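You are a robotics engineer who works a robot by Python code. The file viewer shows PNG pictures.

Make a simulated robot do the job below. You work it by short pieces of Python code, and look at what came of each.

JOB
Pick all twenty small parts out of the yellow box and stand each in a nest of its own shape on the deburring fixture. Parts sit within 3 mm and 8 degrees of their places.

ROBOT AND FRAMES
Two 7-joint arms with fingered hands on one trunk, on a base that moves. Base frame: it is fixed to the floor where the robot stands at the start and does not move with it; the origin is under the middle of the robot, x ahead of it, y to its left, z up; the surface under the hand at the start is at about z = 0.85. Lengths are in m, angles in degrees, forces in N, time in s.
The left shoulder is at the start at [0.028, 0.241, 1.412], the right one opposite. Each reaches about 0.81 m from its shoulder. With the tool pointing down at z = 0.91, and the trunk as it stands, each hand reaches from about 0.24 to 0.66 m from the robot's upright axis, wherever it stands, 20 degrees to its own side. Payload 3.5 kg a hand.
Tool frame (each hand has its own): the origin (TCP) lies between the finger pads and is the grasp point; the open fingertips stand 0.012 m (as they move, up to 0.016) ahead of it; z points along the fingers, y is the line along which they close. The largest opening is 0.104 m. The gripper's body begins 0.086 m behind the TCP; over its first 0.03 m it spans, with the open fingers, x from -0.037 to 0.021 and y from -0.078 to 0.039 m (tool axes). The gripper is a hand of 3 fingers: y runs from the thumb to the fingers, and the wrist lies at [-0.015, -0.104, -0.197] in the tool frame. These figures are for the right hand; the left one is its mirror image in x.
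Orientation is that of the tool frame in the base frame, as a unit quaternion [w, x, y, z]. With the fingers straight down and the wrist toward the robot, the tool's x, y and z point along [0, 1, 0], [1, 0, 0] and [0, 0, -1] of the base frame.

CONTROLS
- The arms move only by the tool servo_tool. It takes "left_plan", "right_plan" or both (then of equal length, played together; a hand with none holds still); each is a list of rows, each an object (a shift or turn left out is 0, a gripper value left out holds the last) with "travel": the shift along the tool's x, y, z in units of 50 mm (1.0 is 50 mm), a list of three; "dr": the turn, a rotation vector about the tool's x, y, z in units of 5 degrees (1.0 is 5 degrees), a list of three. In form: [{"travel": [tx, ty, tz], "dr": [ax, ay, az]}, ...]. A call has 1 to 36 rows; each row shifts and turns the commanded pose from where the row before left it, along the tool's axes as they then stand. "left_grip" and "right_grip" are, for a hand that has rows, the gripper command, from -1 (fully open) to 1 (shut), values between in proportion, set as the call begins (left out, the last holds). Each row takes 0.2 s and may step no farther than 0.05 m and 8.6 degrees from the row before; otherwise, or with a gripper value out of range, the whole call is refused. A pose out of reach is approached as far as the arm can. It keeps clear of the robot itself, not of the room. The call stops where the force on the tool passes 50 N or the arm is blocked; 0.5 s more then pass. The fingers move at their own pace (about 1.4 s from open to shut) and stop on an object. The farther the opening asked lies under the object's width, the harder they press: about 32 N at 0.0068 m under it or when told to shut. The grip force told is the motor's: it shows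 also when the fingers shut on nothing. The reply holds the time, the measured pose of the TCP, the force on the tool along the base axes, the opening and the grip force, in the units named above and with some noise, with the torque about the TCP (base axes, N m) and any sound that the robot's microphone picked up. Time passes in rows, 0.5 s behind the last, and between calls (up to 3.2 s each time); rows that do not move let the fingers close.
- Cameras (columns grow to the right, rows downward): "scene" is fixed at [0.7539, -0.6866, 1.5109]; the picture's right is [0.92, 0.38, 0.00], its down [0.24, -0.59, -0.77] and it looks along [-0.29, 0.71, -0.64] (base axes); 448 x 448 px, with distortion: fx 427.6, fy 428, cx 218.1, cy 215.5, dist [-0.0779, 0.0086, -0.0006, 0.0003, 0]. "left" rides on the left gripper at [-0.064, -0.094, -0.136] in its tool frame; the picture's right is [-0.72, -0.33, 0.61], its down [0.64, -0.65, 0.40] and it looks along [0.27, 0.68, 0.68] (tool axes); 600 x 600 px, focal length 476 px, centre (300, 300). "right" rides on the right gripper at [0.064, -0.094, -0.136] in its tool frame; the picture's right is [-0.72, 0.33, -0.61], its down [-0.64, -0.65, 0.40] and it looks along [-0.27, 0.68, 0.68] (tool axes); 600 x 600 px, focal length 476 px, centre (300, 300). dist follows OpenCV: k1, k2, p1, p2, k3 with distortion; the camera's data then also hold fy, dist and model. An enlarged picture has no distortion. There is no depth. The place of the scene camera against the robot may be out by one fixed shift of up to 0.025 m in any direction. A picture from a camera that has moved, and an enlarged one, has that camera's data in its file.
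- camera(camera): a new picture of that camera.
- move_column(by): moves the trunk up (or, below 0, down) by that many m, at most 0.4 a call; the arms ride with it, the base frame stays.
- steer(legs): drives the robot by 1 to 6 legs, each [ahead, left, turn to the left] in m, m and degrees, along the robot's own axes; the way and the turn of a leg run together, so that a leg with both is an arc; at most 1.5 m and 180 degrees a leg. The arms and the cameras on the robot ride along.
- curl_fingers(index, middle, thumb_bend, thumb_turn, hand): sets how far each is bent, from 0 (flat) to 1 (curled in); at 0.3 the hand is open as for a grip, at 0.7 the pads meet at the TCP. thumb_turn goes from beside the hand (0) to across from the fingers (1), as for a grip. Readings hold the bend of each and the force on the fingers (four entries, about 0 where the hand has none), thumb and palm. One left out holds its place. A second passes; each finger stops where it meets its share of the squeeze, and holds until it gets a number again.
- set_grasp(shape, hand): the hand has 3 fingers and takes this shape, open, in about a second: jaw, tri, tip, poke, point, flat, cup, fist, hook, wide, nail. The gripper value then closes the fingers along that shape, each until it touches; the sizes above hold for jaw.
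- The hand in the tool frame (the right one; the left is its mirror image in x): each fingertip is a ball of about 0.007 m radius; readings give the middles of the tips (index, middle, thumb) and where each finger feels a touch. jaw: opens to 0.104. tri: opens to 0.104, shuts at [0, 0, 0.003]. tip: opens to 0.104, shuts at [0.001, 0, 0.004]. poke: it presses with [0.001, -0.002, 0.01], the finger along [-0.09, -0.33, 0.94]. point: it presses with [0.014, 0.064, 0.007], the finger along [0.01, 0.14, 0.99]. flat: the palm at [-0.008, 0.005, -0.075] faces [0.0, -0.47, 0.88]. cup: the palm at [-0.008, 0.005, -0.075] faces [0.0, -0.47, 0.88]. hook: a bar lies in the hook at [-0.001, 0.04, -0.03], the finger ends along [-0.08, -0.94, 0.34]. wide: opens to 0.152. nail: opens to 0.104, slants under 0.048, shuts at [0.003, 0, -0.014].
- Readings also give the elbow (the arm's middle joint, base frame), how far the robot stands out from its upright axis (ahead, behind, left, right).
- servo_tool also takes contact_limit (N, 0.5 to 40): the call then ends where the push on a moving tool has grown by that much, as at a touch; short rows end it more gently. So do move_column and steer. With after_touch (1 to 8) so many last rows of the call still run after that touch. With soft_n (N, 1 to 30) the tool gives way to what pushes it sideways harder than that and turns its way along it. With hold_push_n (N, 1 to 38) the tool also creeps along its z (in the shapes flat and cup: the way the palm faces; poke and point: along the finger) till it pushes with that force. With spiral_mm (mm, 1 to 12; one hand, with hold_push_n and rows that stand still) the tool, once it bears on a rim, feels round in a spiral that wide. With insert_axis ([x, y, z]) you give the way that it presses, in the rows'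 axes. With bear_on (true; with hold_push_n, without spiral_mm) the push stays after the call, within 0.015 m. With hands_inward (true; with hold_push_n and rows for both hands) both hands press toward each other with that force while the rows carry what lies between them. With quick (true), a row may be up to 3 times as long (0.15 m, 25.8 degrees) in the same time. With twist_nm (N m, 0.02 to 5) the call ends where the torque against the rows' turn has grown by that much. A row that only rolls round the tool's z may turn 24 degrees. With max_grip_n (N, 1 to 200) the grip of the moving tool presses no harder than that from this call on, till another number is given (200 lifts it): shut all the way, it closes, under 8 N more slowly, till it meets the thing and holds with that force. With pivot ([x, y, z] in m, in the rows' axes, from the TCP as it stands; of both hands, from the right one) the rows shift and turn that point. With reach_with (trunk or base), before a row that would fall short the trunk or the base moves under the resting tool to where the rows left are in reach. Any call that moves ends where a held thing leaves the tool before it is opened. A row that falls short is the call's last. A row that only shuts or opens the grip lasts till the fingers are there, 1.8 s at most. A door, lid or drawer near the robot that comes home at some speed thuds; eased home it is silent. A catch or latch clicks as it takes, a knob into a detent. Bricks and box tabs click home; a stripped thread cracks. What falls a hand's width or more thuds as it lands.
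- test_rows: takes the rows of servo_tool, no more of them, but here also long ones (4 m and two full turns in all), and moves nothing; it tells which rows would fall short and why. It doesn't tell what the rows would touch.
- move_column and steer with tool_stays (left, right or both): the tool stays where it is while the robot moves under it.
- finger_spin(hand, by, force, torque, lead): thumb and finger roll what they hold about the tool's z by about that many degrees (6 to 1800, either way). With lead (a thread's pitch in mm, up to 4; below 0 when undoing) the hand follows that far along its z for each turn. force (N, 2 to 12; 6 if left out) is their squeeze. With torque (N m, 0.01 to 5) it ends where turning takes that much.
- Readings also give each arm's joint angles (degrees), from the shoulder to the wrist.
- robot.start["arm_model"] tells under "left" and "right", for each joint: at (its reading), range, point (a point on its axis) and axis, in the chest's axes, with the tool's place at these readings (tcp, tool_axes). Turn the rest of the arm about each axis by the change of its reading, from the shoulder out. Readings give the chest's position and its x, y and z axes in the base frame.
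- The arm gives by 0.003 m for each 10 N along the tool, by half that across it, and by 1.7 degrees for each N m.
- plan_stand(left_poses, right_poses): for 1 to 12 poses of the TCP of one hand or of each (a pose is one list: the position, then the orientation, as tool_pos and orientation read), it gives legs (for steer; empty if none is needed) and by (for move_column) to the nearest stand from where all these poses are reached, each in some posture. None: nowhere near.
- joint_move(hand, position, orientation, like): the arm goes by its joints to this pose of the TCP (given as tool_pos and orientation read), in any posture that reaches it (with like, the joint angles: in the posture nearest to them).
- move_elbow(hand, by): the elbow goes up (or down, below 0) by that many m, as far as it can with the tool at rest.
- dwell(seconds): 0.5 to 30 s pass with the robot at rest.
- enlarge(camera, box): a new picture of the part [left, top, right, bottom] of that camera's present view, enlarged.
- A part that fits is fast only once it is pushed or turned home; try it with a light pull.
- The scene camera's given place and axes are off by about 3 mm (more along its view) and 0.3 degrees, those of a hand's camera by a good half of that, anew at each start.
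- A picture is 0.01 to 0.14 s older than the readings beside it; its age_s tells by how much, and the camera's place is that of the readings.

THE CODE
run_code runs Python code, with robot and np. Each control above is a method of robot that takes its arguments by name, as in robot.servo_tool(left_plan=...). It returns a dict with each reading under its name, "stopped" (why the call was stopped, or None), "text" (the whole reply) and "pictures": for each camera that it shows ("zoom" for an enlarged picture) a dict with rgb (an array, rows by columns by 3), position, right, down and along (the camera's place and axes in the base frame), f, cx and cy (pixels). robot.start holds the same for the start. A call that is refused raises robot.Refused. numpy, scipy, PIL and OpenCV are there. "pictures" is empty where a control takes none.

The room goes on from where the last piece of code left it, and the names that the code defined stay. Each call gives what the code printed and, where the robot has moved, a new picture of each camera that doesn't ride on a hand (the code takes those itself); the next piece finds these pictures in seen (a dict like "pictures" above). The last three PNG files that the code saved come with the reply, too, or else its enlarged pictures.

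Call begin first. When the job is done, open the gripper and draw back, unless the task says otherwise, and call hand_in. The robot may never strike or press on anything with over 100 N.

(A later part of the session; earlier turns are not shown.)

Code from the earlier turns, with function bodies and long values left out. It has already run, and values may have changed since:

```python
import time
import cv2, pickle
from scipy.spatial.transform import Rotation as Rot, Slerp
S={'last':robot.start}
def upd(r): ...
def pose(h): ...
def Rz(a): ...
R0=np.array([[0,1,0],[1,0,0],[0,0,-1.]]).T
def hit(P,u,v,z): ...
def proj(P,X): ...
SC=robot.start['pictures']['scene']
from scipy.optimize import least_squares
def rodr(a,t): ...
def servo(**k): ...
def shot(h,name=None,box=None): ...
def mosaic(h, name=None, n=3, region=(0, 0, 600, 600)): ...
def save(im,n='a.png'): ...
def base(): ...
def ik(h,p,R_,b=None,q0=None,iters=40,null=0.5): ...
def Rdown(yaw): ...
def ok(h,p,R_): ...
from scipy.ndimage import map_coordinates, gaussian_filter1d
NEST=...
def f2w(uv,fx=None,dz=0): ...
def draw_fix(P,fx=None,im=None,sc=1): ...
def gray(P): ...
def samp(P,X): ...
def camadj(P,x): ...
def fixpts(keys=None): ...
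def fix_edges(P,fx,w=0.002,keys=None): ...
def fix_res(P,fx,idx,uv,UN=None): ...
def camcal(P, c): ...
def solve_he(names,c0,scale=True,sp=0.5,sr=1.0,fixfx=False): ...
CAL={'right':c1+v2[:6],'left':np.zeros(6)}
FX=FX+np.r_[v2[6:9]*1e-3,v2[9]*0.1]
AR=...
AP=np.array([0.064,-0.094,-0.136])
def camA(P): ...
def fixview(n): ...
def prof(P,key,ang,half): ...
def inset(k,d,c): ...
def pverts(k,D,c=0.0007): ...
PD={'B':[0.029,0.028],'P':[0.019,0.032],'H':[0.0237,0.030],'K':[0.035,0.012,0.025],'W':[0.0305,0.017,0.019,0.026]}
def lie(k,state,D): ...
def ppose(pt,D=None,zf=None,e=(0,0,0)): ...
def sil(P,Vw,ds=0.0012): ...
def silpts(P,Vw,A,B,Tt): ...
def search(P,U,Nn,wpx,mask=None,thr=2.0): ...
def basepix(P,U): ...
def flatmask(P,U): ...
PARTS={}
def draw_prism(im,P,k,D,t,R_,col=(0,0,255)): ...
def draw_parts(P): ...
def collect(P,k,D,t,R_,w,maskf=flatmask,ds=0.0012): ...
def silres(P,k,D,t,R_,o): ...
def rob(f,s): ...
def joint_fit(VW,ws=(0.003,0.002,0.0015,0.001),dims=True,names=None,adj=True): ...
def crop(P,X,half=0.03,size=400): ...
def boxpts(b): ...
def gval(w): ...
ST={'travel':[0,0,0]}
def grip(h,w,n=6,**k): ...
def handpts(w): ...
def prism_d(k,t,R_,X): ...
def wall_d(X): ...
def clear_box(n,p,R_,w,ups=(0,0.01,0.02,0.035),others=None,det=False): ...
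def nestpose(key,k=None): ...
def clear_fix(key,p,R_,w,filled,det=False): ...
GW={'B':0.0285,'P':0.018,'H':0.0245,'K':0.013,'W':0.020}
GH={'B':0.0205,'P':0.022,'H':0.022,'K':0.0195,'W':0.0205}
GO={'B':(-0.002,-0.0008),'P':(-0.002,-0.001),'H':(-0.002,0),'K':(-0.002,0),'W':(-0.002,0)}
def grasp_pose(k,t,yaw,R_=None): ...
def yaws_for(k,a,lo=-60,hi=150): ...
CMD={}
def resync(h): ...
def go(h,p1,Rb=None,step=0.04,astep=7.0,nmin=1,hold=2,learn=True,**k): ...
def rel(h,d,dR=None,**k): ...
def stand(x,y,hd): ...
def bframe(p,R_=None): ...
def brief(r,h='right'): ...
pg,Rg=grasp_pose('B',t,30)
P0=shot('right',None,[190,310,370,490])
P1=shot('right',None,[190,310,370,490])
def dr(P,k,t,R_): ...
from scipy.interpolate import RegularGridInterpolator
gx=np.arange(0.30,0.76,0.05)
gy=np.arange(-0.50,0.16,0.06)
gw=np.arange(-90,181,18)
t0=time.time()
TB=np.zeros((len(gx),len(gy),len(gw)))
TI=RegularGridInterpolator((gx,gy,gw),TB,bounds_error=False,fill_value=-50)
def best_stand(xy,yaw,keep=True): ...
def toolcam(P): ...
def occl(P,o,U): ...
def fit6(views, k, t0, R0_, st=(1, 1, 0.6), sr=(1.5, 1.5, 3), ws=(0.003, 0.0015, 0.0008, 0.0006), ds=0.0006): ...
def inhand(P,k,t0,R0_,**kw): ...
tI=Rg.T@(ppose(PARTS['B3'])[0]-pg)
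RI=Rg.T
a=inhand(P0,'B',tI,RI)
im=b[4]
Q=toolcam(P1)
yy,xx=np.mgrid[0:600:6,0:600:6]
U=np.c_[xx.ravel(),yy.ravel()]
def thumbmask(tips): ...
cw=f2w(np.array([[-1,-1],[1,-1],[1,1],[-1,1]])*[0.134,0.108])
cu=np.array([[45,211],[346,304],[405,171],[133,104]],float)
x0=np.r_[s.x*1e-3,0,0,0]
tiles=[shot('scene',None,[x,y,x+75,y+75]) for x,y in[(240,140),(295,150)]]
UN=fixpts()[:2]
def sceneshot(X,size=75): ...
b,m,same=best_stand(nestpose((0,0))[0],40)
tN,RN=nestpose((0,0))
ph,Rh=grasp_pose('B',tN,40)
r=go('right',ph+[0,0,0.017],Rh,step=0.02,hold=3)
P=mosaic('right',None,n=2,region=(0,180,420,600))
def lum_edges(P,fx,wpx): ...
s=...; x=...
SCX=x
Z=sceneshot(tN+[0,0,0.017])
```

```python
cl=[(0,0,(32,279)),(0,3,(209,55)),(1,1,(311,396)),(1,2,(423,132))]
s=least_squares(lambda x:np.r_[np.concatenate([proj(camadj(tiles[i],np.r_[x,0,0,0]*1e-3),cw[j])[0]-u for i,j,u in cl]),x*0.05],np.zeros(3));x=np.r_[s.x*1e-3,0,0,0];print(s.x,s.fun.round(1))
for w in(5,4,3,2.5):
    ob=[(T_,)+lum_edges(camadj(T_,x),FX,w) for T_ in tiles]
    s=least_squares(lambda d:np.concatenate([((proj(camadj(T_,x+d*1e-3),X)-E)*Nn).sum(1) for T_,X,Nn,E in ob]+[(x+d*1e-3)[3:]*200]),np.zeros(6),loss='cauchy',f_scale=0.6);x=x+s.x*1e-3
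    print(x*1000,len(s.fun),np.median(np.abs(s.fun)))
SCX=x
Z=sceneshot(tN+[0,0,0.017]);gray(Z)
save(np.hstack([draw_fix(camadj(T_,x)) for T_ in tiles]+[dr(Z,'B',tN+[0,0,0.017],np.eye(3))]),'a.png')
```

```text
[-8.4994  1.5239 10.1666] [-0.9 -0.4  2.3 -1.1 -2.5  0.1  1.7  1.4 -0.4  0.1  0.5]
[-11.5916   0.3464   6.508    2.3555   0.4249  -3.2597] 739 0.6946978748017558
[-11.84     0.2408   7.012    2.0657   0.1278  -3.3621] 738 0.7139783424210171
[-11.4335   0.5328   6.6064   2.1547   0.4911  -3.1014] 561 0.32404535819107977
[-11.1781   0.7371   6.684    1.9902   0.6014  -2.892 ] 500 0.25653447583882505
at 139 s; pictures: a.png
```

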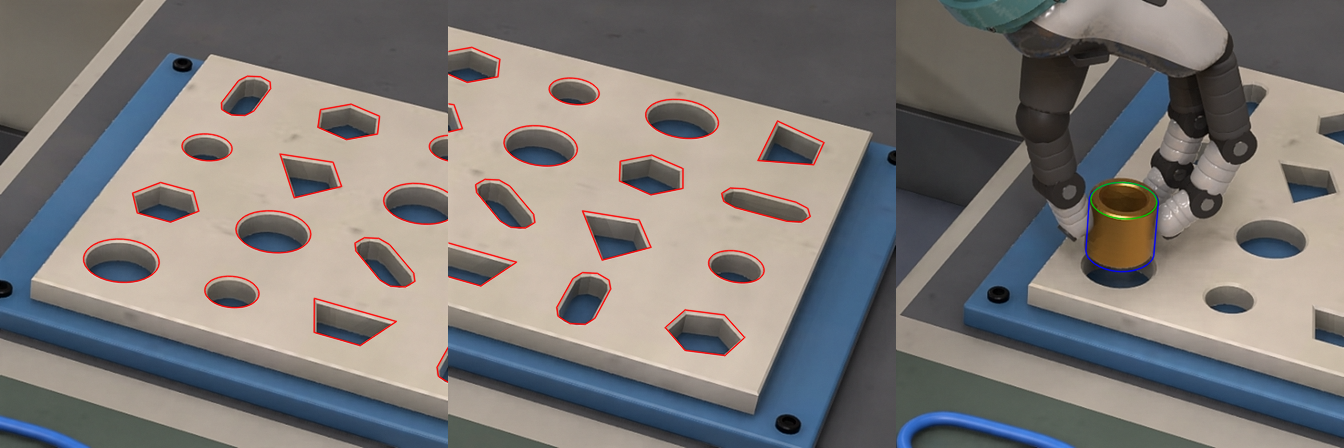

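```python
FILLED={}
def handspheres(tips):
    ty=(tips[0][1]+tips[1][1])/2;X,rad=handpts(2*(ty-0.007));o=np.c_[X,rad][18:54]
    o2=np.vstack([o,(o[:-1]+o[1:])[[i for i in range(len(o)-1) if i%6!=5]]/2])
    return np.vstack([thumbmask(tips),o2,np.c_[X,rad][54:78]])
def visible(P,X,sph=None,prisms=(),mg=0.0004):
    d=P['position']-X;L_=np.linalg.norm(d,axis=1);d=d/L_[:,None];ok_=np.ones(len(X),bool)
    if sph is not None:
        v=sph[None,:,:3]-X[:,None];s=(v*d[:,None]).sum(2);perp=np.sqrt(np.maximum((v*v).sum(2)-s*s,0))
        ok_&=~((perp<sph[None,:,3]+mg)&(s>0.001)&(s<L_[:,None]-0.02)).any(1)
    st=np.arange(0.001,0.09,0.002)
    for k,t,R_ in prisms:
        v=t-X;s=(v*d).sum(1);near=(np.linalg.norm(v-s[:,None]*d,axis=1)<0.03)&(s>-0.02)
        if near.any():
            Y=X[near,None]+d[near,None]*st[None,:,None];ok_[np.where(near)[0][prism_d(k,t,R_,Y.reshape(-1,3)).reshape(-1,len(st)).min(1)<0.001]]=False
    return ok_
def collect(P,k,D,t,R_,w,maskf=None,ds=0.0012):
    Vw=pverts(k,D)@R_.T+t
    if ((Vw-P['position'])@P['along']).min()<0.03: return None
    A,B,Tt,Nn,ppm=sil(P,Vw,ds);U=silpts(P,Vw,A,B,Tt);X=Vw[A]*(1-Tt[:,None])+Vw[B]*Tt[:,None]
    E,good=search(P,U,Nn,max(w*ppm,1.5),maskf(P,U,X) if maskf else flatmask(P,U))
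    if good.sum()<8: return None
    return A[good],B[good],Tt[good],Nn[good],E[good],ppm
def placed(): return [(NEST[q]['k'],)+nestpose(q) for q in FILLED]
def reg_fix(Q,sph,prisms):
    gray(Q);U,N,I=fixpts();vis=visible(Q,f2w(U),sph,prisms,0.002)&visible(Q,f2w(U+N*0.002),sph,prisms,0.002);x=np.zeros(6);pw=np.r_[[1/0.6]*3,[1/1.2]*3]
    for w in(0.0025,0.0015,0.001):
        idx,uv=fix_edges(camadj(Q,x),FX,w,lmin=60);g=vis[idx];idx,uv=idx[g],uv[g]
        if len(idx)<10: return Q,x,(len(idx),0)
        s=least_squares(lambda d:np.r_[rob(fix_res(camadj(Q,x+d*1e-3),FX,idx,uv,(U,N)),max(0.15,w*150))*0.5,(x*1e3+d)*pw],np.zeros(6));x=x+s.x*1e-3
    f=fix_res(camadj(Q,x),FX,idx,uv,(U,N));return camadj(Q,x),x,(len(idx),round(float(np.mean(np.abs(f)<0.25)),2))
def fix_edges(P,fx,w=0.002,keys=None,lmin=105):
    gray(P);U,N,I=fixpts(keys);s=np.arange(w+0.0008,-w-0.0001,-0.0001)
    X=f2w((U[:,None]+N[:,None]*s[None,:,None]).reshape(-1,2),fx).reshape(len(U),len(s),3)
    C=samp(P,X);Lm=C[...,0]*0.6+C[...,1]*0.4;out=[]
    for m in range(len(U)):
        l=Lm[m]
        if np.isnan(l).any(): continue
        ref=l[:7].mean();c=C[m,:7].mean(0)
        if ref<lmin or l[:7].std()>0.02*ref or not(0.72<c[2]/c[0]<1.02): continue
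        k=np.argmax(l<ref*0.93)
        if k<7: continue
        g=-np.gradient(l);j=k-2+np.argmax(g[k-2:k+3])
        if j<1 or j>=len(s)-1: continue
        den=g[j-1]-2*g[j]+g[j+1];off=np.clip(0.5*(g[j-1]-g[j+1])/den,-1,1) if den<0 else 0
        out.append((m,s[j]-0.0001*off))
    idx=np.array([o[0] for o in out],int);ss=np.array([o[1] for o in out])
    if len(idx)==0: return idx,np.zeros((0,2))
    return idx,proj(P,f2w(U[idx]+N[idx]*ss[:,None],fx))
def tool_from_cam(Q):
    C=toolcam(Q);Rt=camA(Q)@camA(C).T;return Q['position']-Rt@C['position'],Rt
def hover_look(k,tI,RI,usescene=True,fix=True,st=(1,1,0.8),sr=(2,2,3)):
    # returns the part in the tool frame, the tool's true pose, and a picture
    W=shot('right',None,[0,170,430,600]);Cl=shot('right',None,[190,310,370,490]);gray(W);gray(Cl)
    Q=camcal(W,CAL['right']);pt_,Rt=tool_from_cam(Q);sp=handspheres(S['last']['right_fingertips']);w_=lambda p,R_:np.c_[sp[:,:3]@R_.T+p,sp[:,3]]
    x=np.zeros(6);inf=None
    if fix: Q,x,inf=reg_fix(Q,w_(pt_,Rt),placed()+[(k,pt_+Rt@tI,Rt@RI)])
    pt_,Rt=tool_from_cam(Q);QC=camadj(camcal(Cl,CAL['right']),x);sw=w_(pt_,Rt);pl=placed()
    views=[(QC,lambda P,U,X:visible(P,X,sw,pl))]
    if usescene:
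        Z=sceneshot(pt_+Rt@tI);gray(Z);views.append((Z,lambda P,U,X:visible(P,X,sw,pl,0.0015)))
    t,R_,v,fi=fit6(views,k,pt_+Rt@tI,Rt@RI,st=st,sr=sr)
    ims=[dr(QC,k,t,R_)]
    if fix: ims[0]=draw_fix(QC,im=ims[0])
    if usescene: ims.append(crop(dict(Z,rgb=dr(Z,k,t,R_)),t,0.045,600))
    print(' look: cam corr',(x[:3]*1e3).round(1),inf,'part corr',v.round(1),fi)
    return Rt.T@(t-pt_),Rt.T@R_,pt_,Rt,np.hstack(ims)
tI,RI=b_=None,None
tI=np.array([-0.002,0.002,0.009]);RI=Rg.T
for us in(False,True):
    t2,R2,pt_,Rt,im=hover_look('B',tI,RI,us);print(t2*1000,(pt_+Rt@t2-tN)*1000,(Rt@R2)[:,2],(pt_-CMD['right'][0])*1000)
save(im)
```

```text
look: cam corr [-0.4 -0.8  0.4] (117, 0.8) part corr [-0.2 -0.7  1.1  2.   2.1  0.1] [(121, 0.98)]
[-2.4461  1.364   7.8997] [-0.8496 -0.1646 19.5722] [ 0.0379 -0.0321  0.9988] [-1.2257 -0.3613  0.4577]
 look: cam corr [-0.4 -0.8  0.5] (116, 0.78) part corr [ 0.3 -0.6  0.4  2.   2.6  0.6] [(122, 0.93), (155, 0.95)]
[-2.6988  1.8402  8.584 ] [-0.3515 -0.074  18.9227] [ 0.0468 -0.0322  0.9984] [-1.254  -0.3826  0.493 ]
at 139 s; pictures: a.png
```

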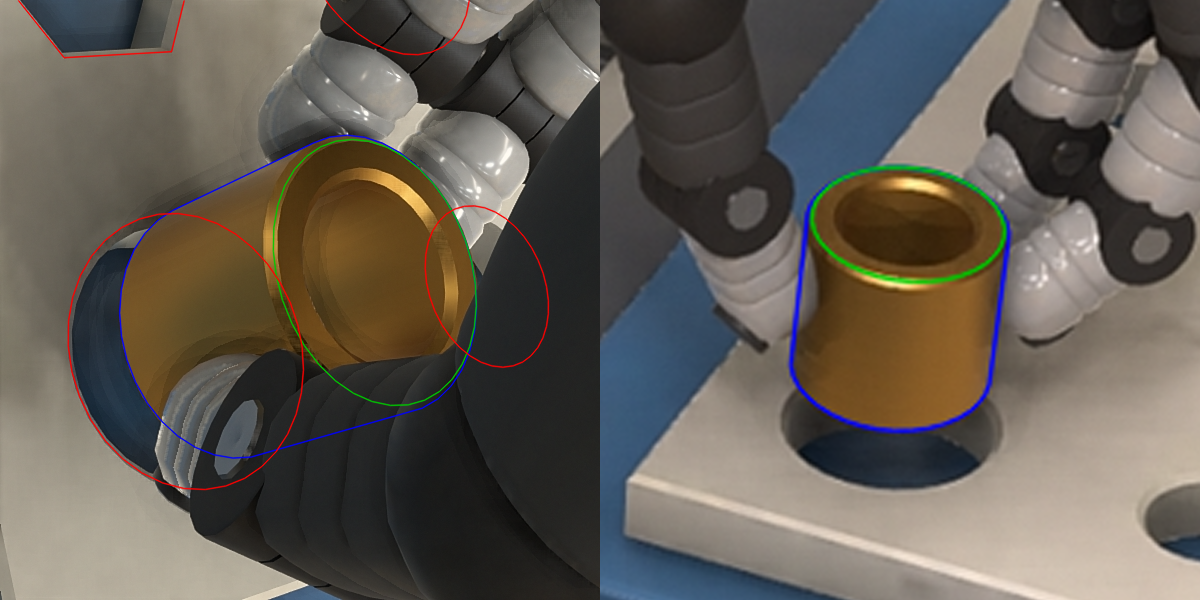

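```python
SYM={'B':0,'P':0,'H':60,'K':180,'W':360}
def want_R(k,Rp,RN):
    # the upright orientation nearest to Rp that fits the nest
    z=Rp[:,2]*np.sign(Rp[2,2]);ax=np.cross(z,[0,0,1]);Ru=(rodr(ax,np.arccos(np.clip(z[2],-1,1))) if np.linalg.norm(ax)>1e-9 else np.eye(3))@Rp
    if SYM[k]==0: return Ru
    c=1 if k=='W' else 0
    d=np.degrees(np.arctan2(RN[1,c],RN[0,c])-np.arctan2(Ru[1,c],Ru[0,c]));d=(d+SYM[k]/2)%SYM[k]-SYM[k]/2
    return Rz(d)@Ru
def align(key,tI,RI,pt_,Rt,dz):
    k=NEST[key]['k'];tN,RN=nestpose(key);Rp=Rt@RI;dR=want_R(k,Rp,RN)@Rp.T;Rn=dR@Rt;pn=tN+[0,0,dz]-Rn@tI
    e=(pt_+Rt@tI-tN)*1000;rv=np.degrees(Rot.from_matrix(dR).as_rotvec());print(' part-nest mm',e.round(2),'turn needed',rv.round(1))
    return pn-pt_,dR,e,rv
d,dR,e,rv=align((0,0),t2,R2,pt_,Rt,0.014);r=rel('right',d,dR,hold=3)
t2,R2,pt_,Rt,im=hover_look('B',t2,R2);d,dR,e,rv=align((0,0),t2,R2,pt_,Rt,0.013);save(im,'a.png')
r=rel('right',d,dR,hold=2);brief(r);z0=pose('right')[0][2]
r=rel('right',[0,0,-0.015],step=0.002,contact_limit=6,hold=2);brief(r);print('went down',(z0-pose('right')[0][2])*1000)
save(np.hstack([shot('right',None,[190,310,370,490])['rgb'],cv2.resize(sceneshot(tN)['rgb'],(600,600))]),'b.png')
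```

```text
part-nest mm [-0.35 -0.07 18.92] turn needed [-1.8 -2.7  0. ]
 look: cam corr [-1.3 -0.  -0.3] (122, 0.75) part corr [-0.2 -0.   0.3  0.   0.2 -0.6] [(122, 0.96), (155, 0.89)]
 part-nest mm [ 0.09  0.02 14.19] turn needed [-0.4 -0.1 -0. ]
 pos [0.4953, 0.209, 0.8985] F [0.19, 0.14, -0.94] w 0.0242 grip 11.9 ff [6.6, 3.5, 0.0, 0.0, 9.2, 0.0] tips [[0.0068, 0.0182, 0.0029], [-0.0111, 0.0194, 0.0047], [0.0, -0.0196, 0.0033]]
STOPPED: stopped in row 9 (right hand): the force on the tool changed by as much as was asked; the commanded pose now lies on the row's line, as far along as the tool got
 pos [0.497, 0.2101, 0.8864] F [-0.6, 0.4, 0.3] w 0.0241 grip 12.3 ff [6.6, 3.7, 0.1, 0.0, 10.8, 0.0] tips [[0.0068, 0.0182, 0.0029], [-0.0111, 0.0194, 0.0047], [-0.0006, -0.0199, 0.0034]]
went down 12.1
at 143 s; pictures: scene, a.png, b.png
```

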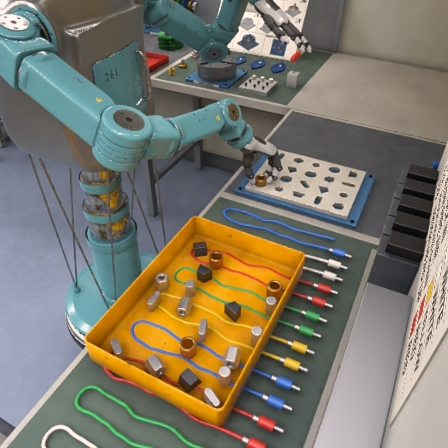

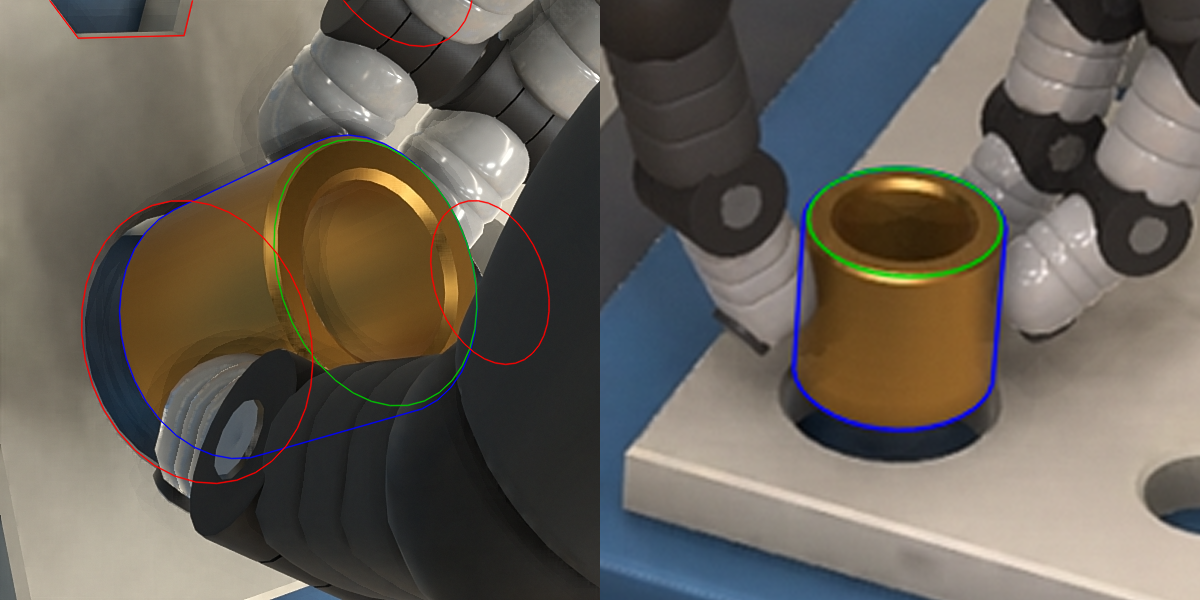

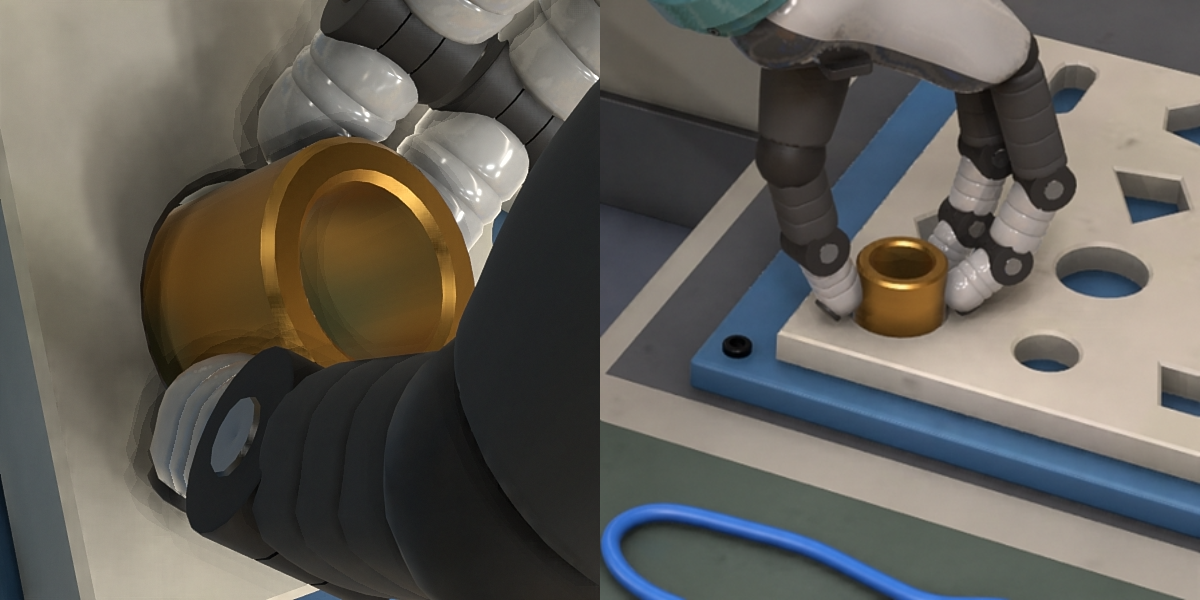

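```python
def check(key,show=True):
    k=NEST[key]['k'];tN,RN=nestpose(key);sp=handspheres(S['last']['right_fingertips'])
    W=shot('right',None,[0,170,430,600]);Q=camcal(W,CAL['right']);pt_,Rt=tool_from_cam(Q);sw=np.c_[sp[:,:3]@Rt.T+pt_,sp[:,3]]
    Q,x,inf=reg_fix(Q,sw,placed());uv=basepix(Q,proj(Q,tN))[0];b=np.clip(np.round(uv-70),0,460).astype(int)
    QC=camadj(camcal(shot('right',None,[b[0],b[1],b[0]+140,b[1]+140]),CAL['right']),x);Z=sceneshot(tN);gray(QC);gray(Z)
    pl=[(NEST[q]['k'],)+nestpose(q) for q in FILLED if q!=key];above=lambda X:X[:,2]>FX[2]+0.0008
    t,R_,v,fi=fit6([(QC,lambda P,U,X:visible(P,X,sw,pl)&above(X)),(Z,lambda P,U,X:visible(P,X,sw,pl,0.0015)&above(X))],k,tN,RN,st=(1,1,3),sr=(3,3,3),ws=(0.002,0.001,0.0007))
    print(' seat',key,k,'shift mm',v[:3].round(1),'turn',v[3:].round(1),fi)
    return np.hstack([dr(QC,k,tN,RN),crop(dict(Z,rgb=dr(Z,k,tN,RN)),tN,0.06,600)])
r=grip('right',0.036,n=5);brief(r)
r=rel('right',[0,0,0.02],step=0.007);r=rel('right',[0,0,0.03],step=0.02,hold=3);brief(r)
FILLED[(0,0)]='B3';PARTS['B3']['done']=True
save(check((0,0)))
```

```text
pos [0.4969, 0.21, 0.8864] F [0.2, 0.1, 0.49] w 0.0358 grip 0.0 ff [0.1, 0.0, 0.0, 0.0, 0.5, 0.0] tips [[0.0059, 0.022, 0.003], [-0.0123, 0.025, 0.0038], [0.0004, -0.0264, 0.0033]]
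 pos [0.4964, 0.209, 0.9361] F [0.06, 0.48, 0.25] w 0.036 grip 0.1 ff [0.0, 0.1, 0.1, 0.1, 0.0, 0.0] tips [[0.0061, 0.0252, 0.0047], [-0.0123, 0.025, 0.0038], [0.0004, -0.0264, 0.0033]]
 seat (0, 0) B shift mm [ 0.6 -0.3 -1.8] turn [-0.7 -0.1  0.1] [(90, 0.96), (101, 0.94)]
at 148 s; pictures: scene, a.png
```

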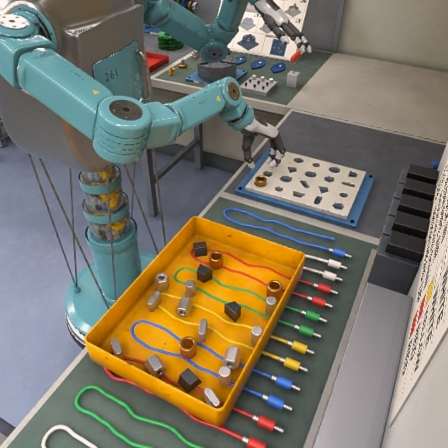

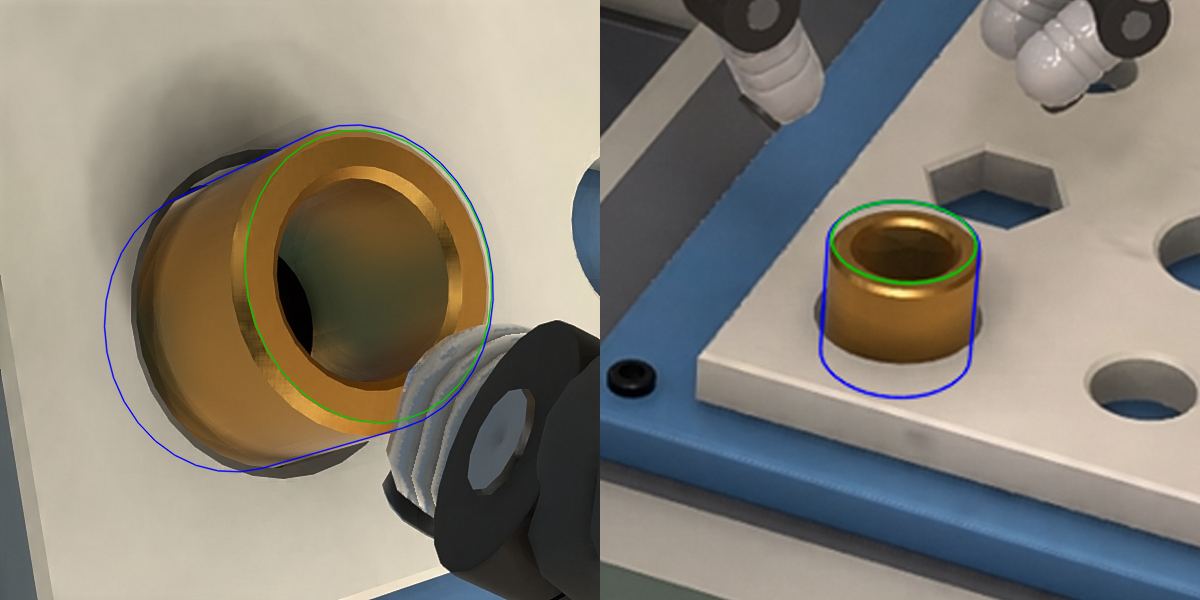

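```python
DEPTH=0.012
def nestpose(key,k=None):
    n=NEST[key];t=f2w(n['uv'])[0];t[2]=FX[2]-DEPTH+PD[n['k']][-1]/2;return t,Rz(FX[3]+n['a'])
GH.update(B=0.0215,P=0.023,H=0.023,K=0.020,W=0.0215)
def yaw_of(R_): return np.degrees(np.arctan2(R_[1,1],R_[0,1]))
def carry(relyaw=None):
    p,R_=CMD['right']
    if p[2]<0.985: rel('right',[0,0,0.99-p[2]],step=0.025,hold=0)
    y=np.clip(yaw_of(CMD['right'][1])-base()[2],15,70) if relyaw is None else np.clip(relyaw,10,80)
    return go('right',*bframe([0.51,-0.17,1.0],Rdown(y)),hold=1)
def goto_stand(xy,yaw,b=None):
    if b is None:
        b,m,same=best_stand(xy,yaw)
        if same: return
    carry(yaw-b[2]);stand(*b);print(' stand',base())
HELD={}
def boxprisms(skip): return [(pt['k'],)+ppose(pt) for m,pt in PARTS.items() if m!=skip and not pt.get('done')]
def look_part(n,ws=(0.003,0.0015,0.0008),st=2.0):
    pt=PARTS[n];k=pt['k'];t,Rp=ppose(pt);C0=camcal(shot('right'),CAL['right']);uv=proj(C0,t)[0];b=np.clip(np.round(uv-85),0,430).astype(int)
    Q=camcal(shot('right',None,[b[0],b[1],b[0]+170,b[1]+170]),CAL['right']);gray(Q);pt_,Rt=tool_from_cam(Q)
    sp=handspheres(S['last']['right_fingertips']);sw=np.c_[sp[:,:3]@Rt.T+pt_,sp[:,3]];pl=boxprisms(n)
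    t2,R2,v,fi=fit6([(Q,lambda P,U,X:visible(P,X,sw,pl))],k,t,Rp,st=(st,st,0.3),sr=(0.05,0.05,2*st if k not in'BP' else 0.01),ws=ws)
    print(' part',n,'corr',v[[0,1,2,5]].round(1),fi,'tool-cmd',((pt_-CMD['right'][0])*1e3).round(1))
    return t2,R2,pt_,Rt,dr(Q,k,t2,R2),v,fi
def approach(n,Rg,tG,w,up=0.032):
    # tG: wanted place of the part's middle in the tool frame
    t,Rp=ppose(PARTS[n]);pg=t-Rg@tG
    print(' clearance',clear_box(n,pg,Rg,w,det=True))
    if CMD['right'][0][2]<0.97: rel('right',[0,0,0.98-CMD['right'][0][2]],step=0.025,hold=0)
    top=np.r_[pg[:2],0.98]
    assert ok('right',top,Rg)
    r=go('right',top,Rg,hold=1,right_grip=gval(w));assert not r['stopped'] and not r.get('off')
    assert ok('right',pg,Rg)
    r=go('right',pg+[0,0,0.06],Rg,step=0.025,hold=0,learn=False) if 0 else None
    r=go('right',pg+[0,0,up],Rg,step=0.012,hold=3);assert not r['stopped'] and not r.get('off')
    t2,R2,pt_,Rt,im,v,fi=look_part(n);dR=R2@Rp.T;Rn=dR@Rg
    HELD.update(n=n,k=PARTS[n]['k'],d=t2-Rn@tG-pt_,dR=Rn@Rt.T,tI=tG.copy(),RI=Rn.T@R2,v=v,fi=fi);return im
def take(w=None,force=14,lift=0.03):
    k=HELD['k'];d=HELD['d'];w=GW[k] if w is None else w
    r=rel('right',[d[0],d[1],0],HELD['dR'],hold=0)
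    r=rel('right',[0,0,d[2]],step=0.006,hold=2,contact_limit=4)
    if r['stopped']: brief(r);return None
    r=servo(right_plan=[ST]*9,right_grip=gval(max(0,w-0.016)),max_grip_n=force);brief(r)
    r=rel('right',[0,0,0.012],step=0.006,hold=0);r=rel('right',[0,0,lift-0.012],step=0.012,hold=3);brief(r)
    Cl=shot('right',None,[190,310,370,490]);gray(Cl);Q=toolcam(Cl);sp=handspheres(r['right_fingertips'])
    t,R_,v,fi=fit6([(Q,lambda P,U,X:visible(P,X,sp))],k,HELD['tI'],HELD['RI'],st=(1.5,1.5,0.8),sr=(2.5,2.5,3))
    print(' in hand corr',v.round(1),fi);HELD.update(tI=t,RI=R_);return dr(Q,k,t,R_)
def tG_std(k,Rg=None):
    Rg=R0 if Rg is None else Rg
    return np.array([GO[k][0],-GO[k][1],0.0035])-Rg.T@[0,0,GH[k]-PD[k][-1]/2]
def pick(n,yaw,w=None,b=None):
    k=PARTS[n]['k'];goto_stand(PARTS[n]['xy'],yaw,b)
    a=approach(n,Rdown(yaw),tG_std(k),GW[k]+0.012 if w is None else w);save(a,'a.png')
    assert np.abs(HELD['v'][:2]).max()<2.5 and HELD['fi'][0][1]>0.5
    b=take()
    if b is not None: save(np.hstack([a,b]),'a.png')
    return b is not None
print(pick('W3',PARTS['W3']['a']+90))
```

```text
stand [ 0.0313  0.1213 -0.2   ]
 clearance (np.float64(20.42222160196179), 'P1')
 part W3 corr [ 0.3  0.4 -0.5 -0.3] [(152, 0.91)] tool-cmd [-0.1  0.5 -1. ]
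 pos [0.5768, -0.1999, 0.8787] F [-0.06, -0.03, 0.49] w 0.0159 grip 13.6 ff [8.5, 3.7, 0.1, 0.0, 12.3, 0.1] tips [[0.0067, 0.0113, 0.0033], [-0.0109, 0.0135, 0.0026], [0.0003, -0.0181, 0.0028]]
 pos [0.5766, -0.2011, 0.9085] F [-0.01, 0.23, -1.06] w 0.0167 grip 13.7 ff [8.7, 4.0, 0.0, 0.1, 12.9, 0.0] tips [[0.0081, 0.0126, 0.0037], [-0.011, 0.0136, 0.0024], [0.0005, -0.0176, 0.0027]]
 in hand corr [ 0.1 -0.8  0.6  0.9  0.2 -1.2] [(120, 0.96)]
True
at 164 s; pictures: scene, a.png
```

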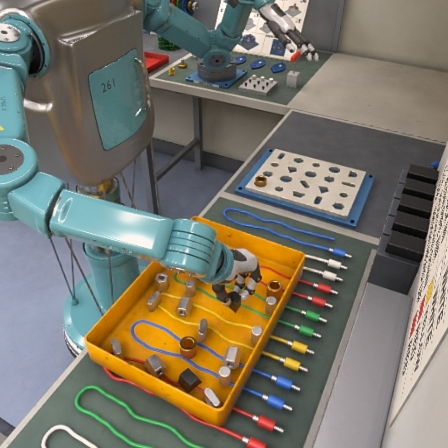

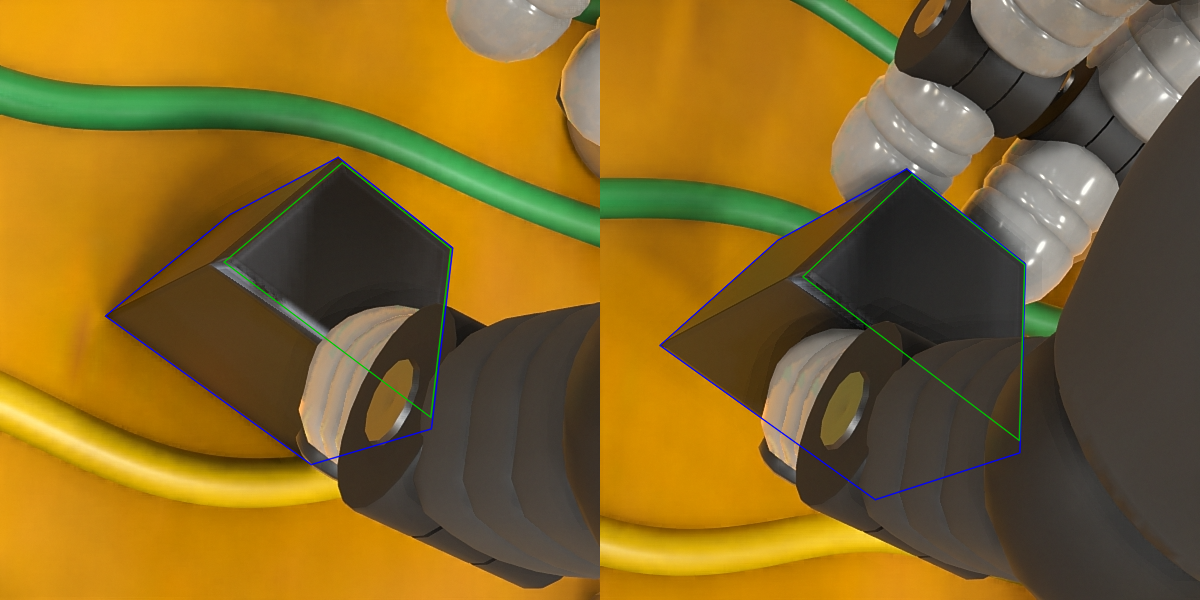

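```python
def place_pose(key,yaw):
    k=NEST[key]['k'];tN,RN=nestpose(key);Rt=Rz(yaw-yaw_of(CMD['right'][1]))@CMD['right'][1] if HELD.get('tilted') else Rdown(yaw)
    Rp=Rt@HELD['RI'];Rt=want_R(k,Rp,RN)@Rp.T@Rt;return tN-Rt@HELD['tI'],Rt
def hover(key,yaw,b=None,usescene=True):
    k=HELD['k'];assert NEST[key]['k']==k and key not in FILLED
    pp,Rt=place_pose(key,yaw);yw=yaw_of(Rt);print(' place yaw',round(yw,1),'clear',clear_fix(key,pp,Rt,GW[k]+0.007,list(FILLED),det=True));assert abs(yw-yaw)<32
    goto_stand(pp,yw,b)
    if CMD['right'][0][2]<0.97: rel('right',[0,0,0.98-CMD['right'][0][2]],step=0.025,hold=0)
    top=np.r_[pp[:2],0.97];assert ok('right',top,Rt)
    r=go('right',top,Rt,hold=1);assert not r['stopped'] and not r.get('off')
    assert ok('right',pp,Rt)
    r=go('right',pp+[0,0,0.021],Rt,step=0.015,hold=3);assert not r['stopped'] and not r.get('off');brief(r)
    for it in range(3):
        tI,RI,pt_,Rt,im=hover_look(k,HELD['tI'],HELD['RI'],usescene,st=(1,1,0.7) if it==0 else (0.5,0.5,0.4),sr=(3,3,3));HELD.update(tI=tI,RI=RI)
        d,dR,e,rv=align(key,tI,RI,pt_,Rt,0.0155);good=np.abs(e[:2]).max()<0.6 and np.abs(rv).max()<1.2 and it>0
        assert np.abs(e[:2]).max()<6 and np.abs(rv).max()<14
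        r=rel('right',d,dR,hold=3)
        if good: break
    HELD['key']=key;HELD['ptrue']=pt_+d;save(im,'b.png');return good
def insert(lim=7):
    key=HELD['key'];k=HELD['k'];Rt=CMD['right'][1];tips=np.array(S['last']['right_fingertips'])
    tipz=(HELD['ptrue']+tips@Rt.T)[:,2].min()-0.0075-FX[2];dn=min(0.0155,tipz-0.001);z0=pose('right')[0][2]
    r=rel('right',[0,0,-dn],step=0.002,contact_limit=lim,hold=3);brief(r);went=z0-pose('right')[0][2];print(' planned',round(dn*1e3,1),'went',round(went*1e3,1))
    return (not r['stopped']) or went>0.0095
def release(w=None):
    key=HELD['key'];k=HELD['k'];r=grip('right',GW[k]+0.008 if w is None else w,n=6)
    r=rel('right',[0,0,0.02],step=0.007,hold=0);r=rel('right',[0,0,0.03],step=0.02,hold=3)
    FILLED[key]=HELD['n'];PARTS[HELD['n']]['done']=True;HELD.clear();save(check(key),'c.png');print(len(FILLED),'placed')
def place(key,yaw,**k):
    if hover(key,yaw,**k) and insert(): release();return True
    print('NOT PLACED');return False
place((1,2),25)
```

```text
place yaw 23.9 clear (50.0, None)
 stand [-0.0225  0.2513 15.3   ]
 pos [0.5588, 0.3089, 0.9076] F [0.03, 0.17, -1.07] w 0.0163 grip 14.1 ff [8.5, 4.3, 0.1, 0.0, 12.7, 0.0] tips [[0.0081, 0.0126, 0.0037], [-0.0107, 0.0124, 0.0036], [0.0012, -0.0174, 0.0026]]
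 look: cam corr [-0.3 -0.1  0.1] (159, 0.81) part corr [-0.9  0.7  0.2  0.3  0.2 -1.7] [(120, 0.97), (133, 0.75)]
 part-nest mm [-0.64 -0.65 20.27] turn needed [-0.3 -0.2  1.6]
 look: cam corr [-0.7  0.2  0.2] (157, 0.82) part corr [-0.  -0.1  0.1  0.1  0.5  0.4] [(121, 0.99), (132, 0.74)]
 part-nest mm [ 0.25 -0.13 15.94] turn needed [ 0.1 -0.5 -0.1]
 pos [0.5593, 0.3102, 0.8882] F [-0.44, -0.29, -0.73] w 0.016 grip 14.6 ff [7.7, 4.3, 0.0, 0.0, 12.3, 0.0] tips [[0.0046, 0.0132, 0.0044], [-0.011, 0.0124, 0.0037], [0.0012, -0.0174, 0.0026]]
 planned 15.5 went 13.1
 seat (1, 2) W shift mm [ 0.2 -0.3  0.2] turn [-0.3  0.1 -1.3] [(65, 0.89), (94, 0.95)]
2 placed
at 181 s; pictures: scene, b.png, c.png
```

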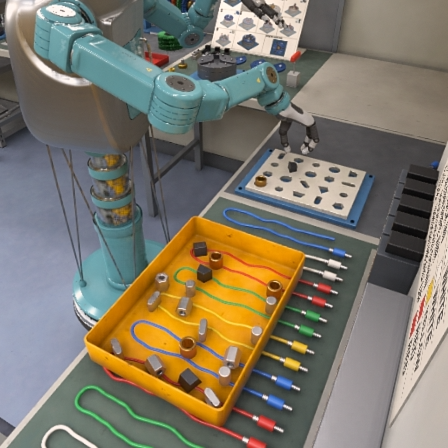

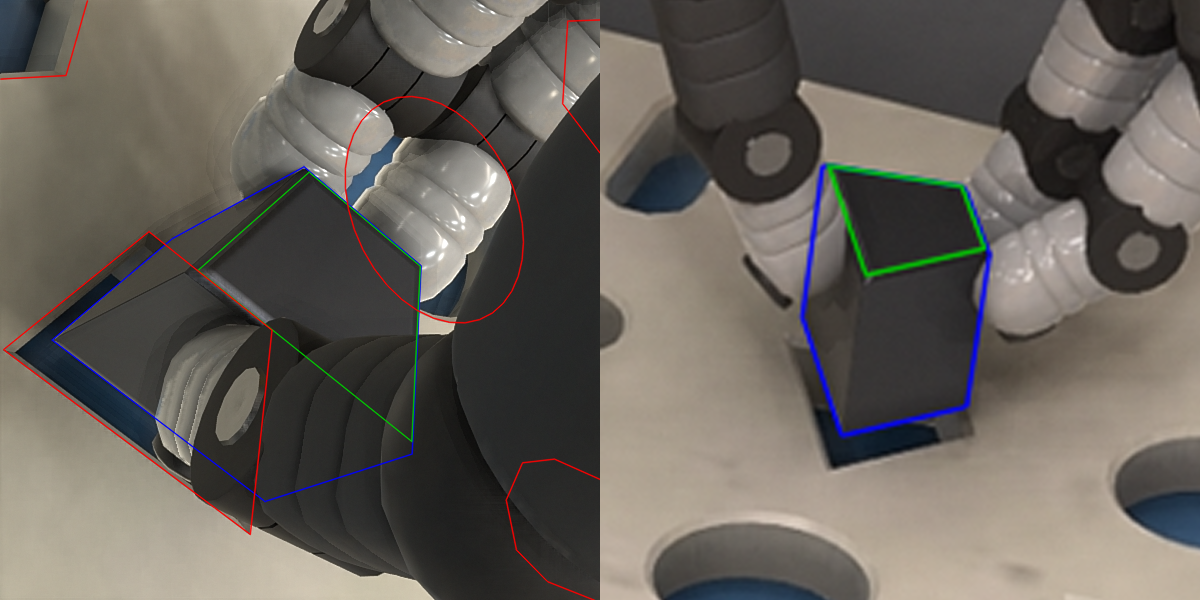

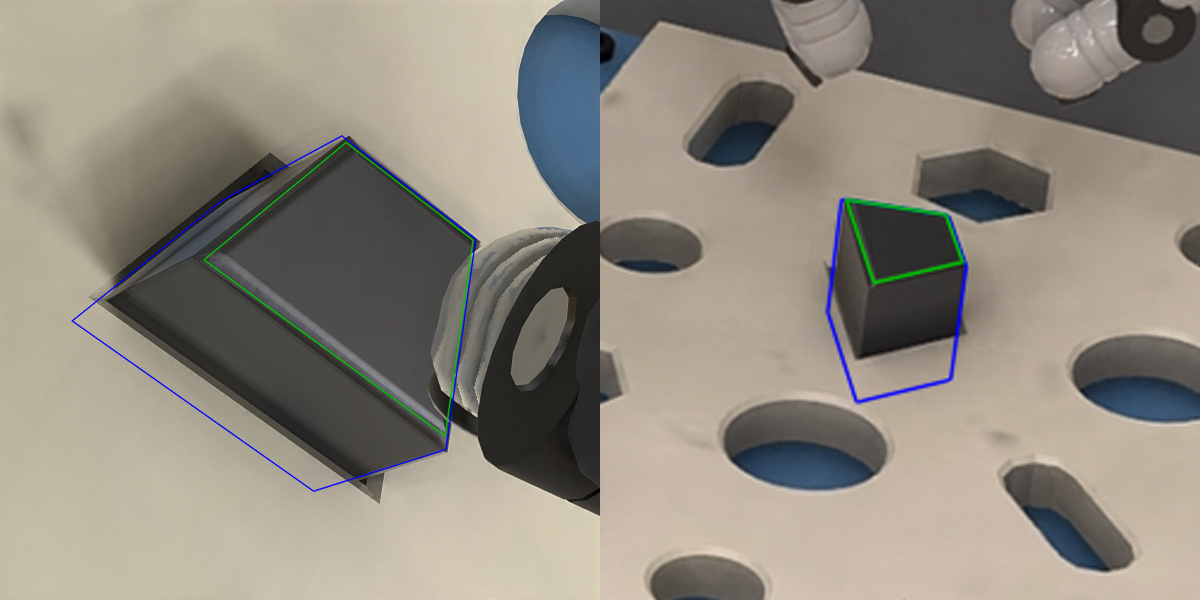

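```python
for uv in [(212,52),(297,61),(215,82),(150,72),(292,87)]: print(uv,hit(SC,*uv,0.85))
print(S['last']['left_tool_pos'],S['last']['left_elbow'],S['last']['left_wrist_force'])
if pick('K2',PARTS['K2']['a']+90): place((4,2),85)
```

```text
(212, 52) [-0.0319  1.1496  0.85  ]
(297, 61) [0.3618 1.1865 0.85  ]
(215, 82) [0.1199 0.8225 0.85  ]
(150, 72) [-0.1744  0.8215  0.85  ]
(292, 87) [0.415  0.8927 0.85  ]
[0.3017, 0.6786, 1.1184] [0.0521, 0.7262, 1.0785] [0.0, -0.1, -0.2]
 stand [ 0.0103  0.2219 -0.1   ]
 clearance (np.float64(18.525281254729176), 'B4')
 part K2 corr [ 0.4  1.  -0.2  0.1] [(132, 0.7)] tool-cmd [ 0.1  1.2 -1.1]
 pos [0.5413, -0.261, 0.8759] F [-0.13, -0.06, 0.1] w 0.0098 grip 13.5 ff [8.2, 3.5, 0.1, 0.0, 11.8, 0.0] tips [[0.0047, 0.0102, 0.0044], [-0.0112, 0.0113, 0.0045], [-0.0003, -0.0121, 0.0024]]
 pos [0.5415, -0.263, 0.9069] F [0.09, -0.37, -0.55] w 0.0093 grip 14.4 ff [7.8, 4.2, 0.1, 0.0, 12.0, 0.0] tips [[0.0063, 0.011, 0.0036], [-0.0112, 0.0113, 0.0045], [-0.0003, -0.0121, 0.0024]]
 in hand corr [-0.6 -0.1 -0.1  1.3  0.2  2.1] [(103, 0.83)]
 place yaw 87.2 clear (50.0, None)
 stand [ 0.1038  0.2282 24.9   ]
 pos [0.7127, 0.2927, 0.9053] F [0.1, -0.35, -1.32] w 0.0093 grip 14.1 ff [7.5, 4.1, 0.0, 0.1, 11.7, 0.1] tips [[0.0063, 0.011, 0.0036], [-0.0112, 0.0113, 0.0045], [-0.0003, -0.0121, 0.0024]]
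 look: cam corr [ 0.3 -0.5 -1.8] (127, 0.92) part corr [ 0.6  0.8 -0.4 -2.4 -0.2  1.7] [(105, 0.78), (166, 0.71)]
 part-nest mm [ 1.39 -0.48 20.4 ] turn needed [ 2.6  0.3 -1.4]
 look: cam corr [-0.5 -0.7 -0.6] (119, 0.92) part corr [-0.1 -0.1  0.2 -0.  -0.3 -0.3] [(106, 0.74), (161, 0.76)]
 part-nest mm [ 0.12 -0.26 15.9 ] turn needed [-0.1 -0.1  0.3]
 pos [0.7122, 0.2929, 0.8863] F [0.35, -0.03, 0.84] w 0.0093 grip 13.9 ff [8.0, 4.3, 0.0, 0.0, 13.5, 0.0] tips [[0.0063, 0.011, 0.0036], [-0.0112, 0.0113, 0.0045], [-0.0003, -0.0121, 0.0024]]
 planned 14.8 went 14.9
 seat (4, 2) K shift mm [0.1 0.4 0.6] turn [ 2.4 -0.4  1. ] [(61, 0.84), (105, 0.85)]
3 placed
at 215 s; pictures: scene, a.png, b.png, c.png
```

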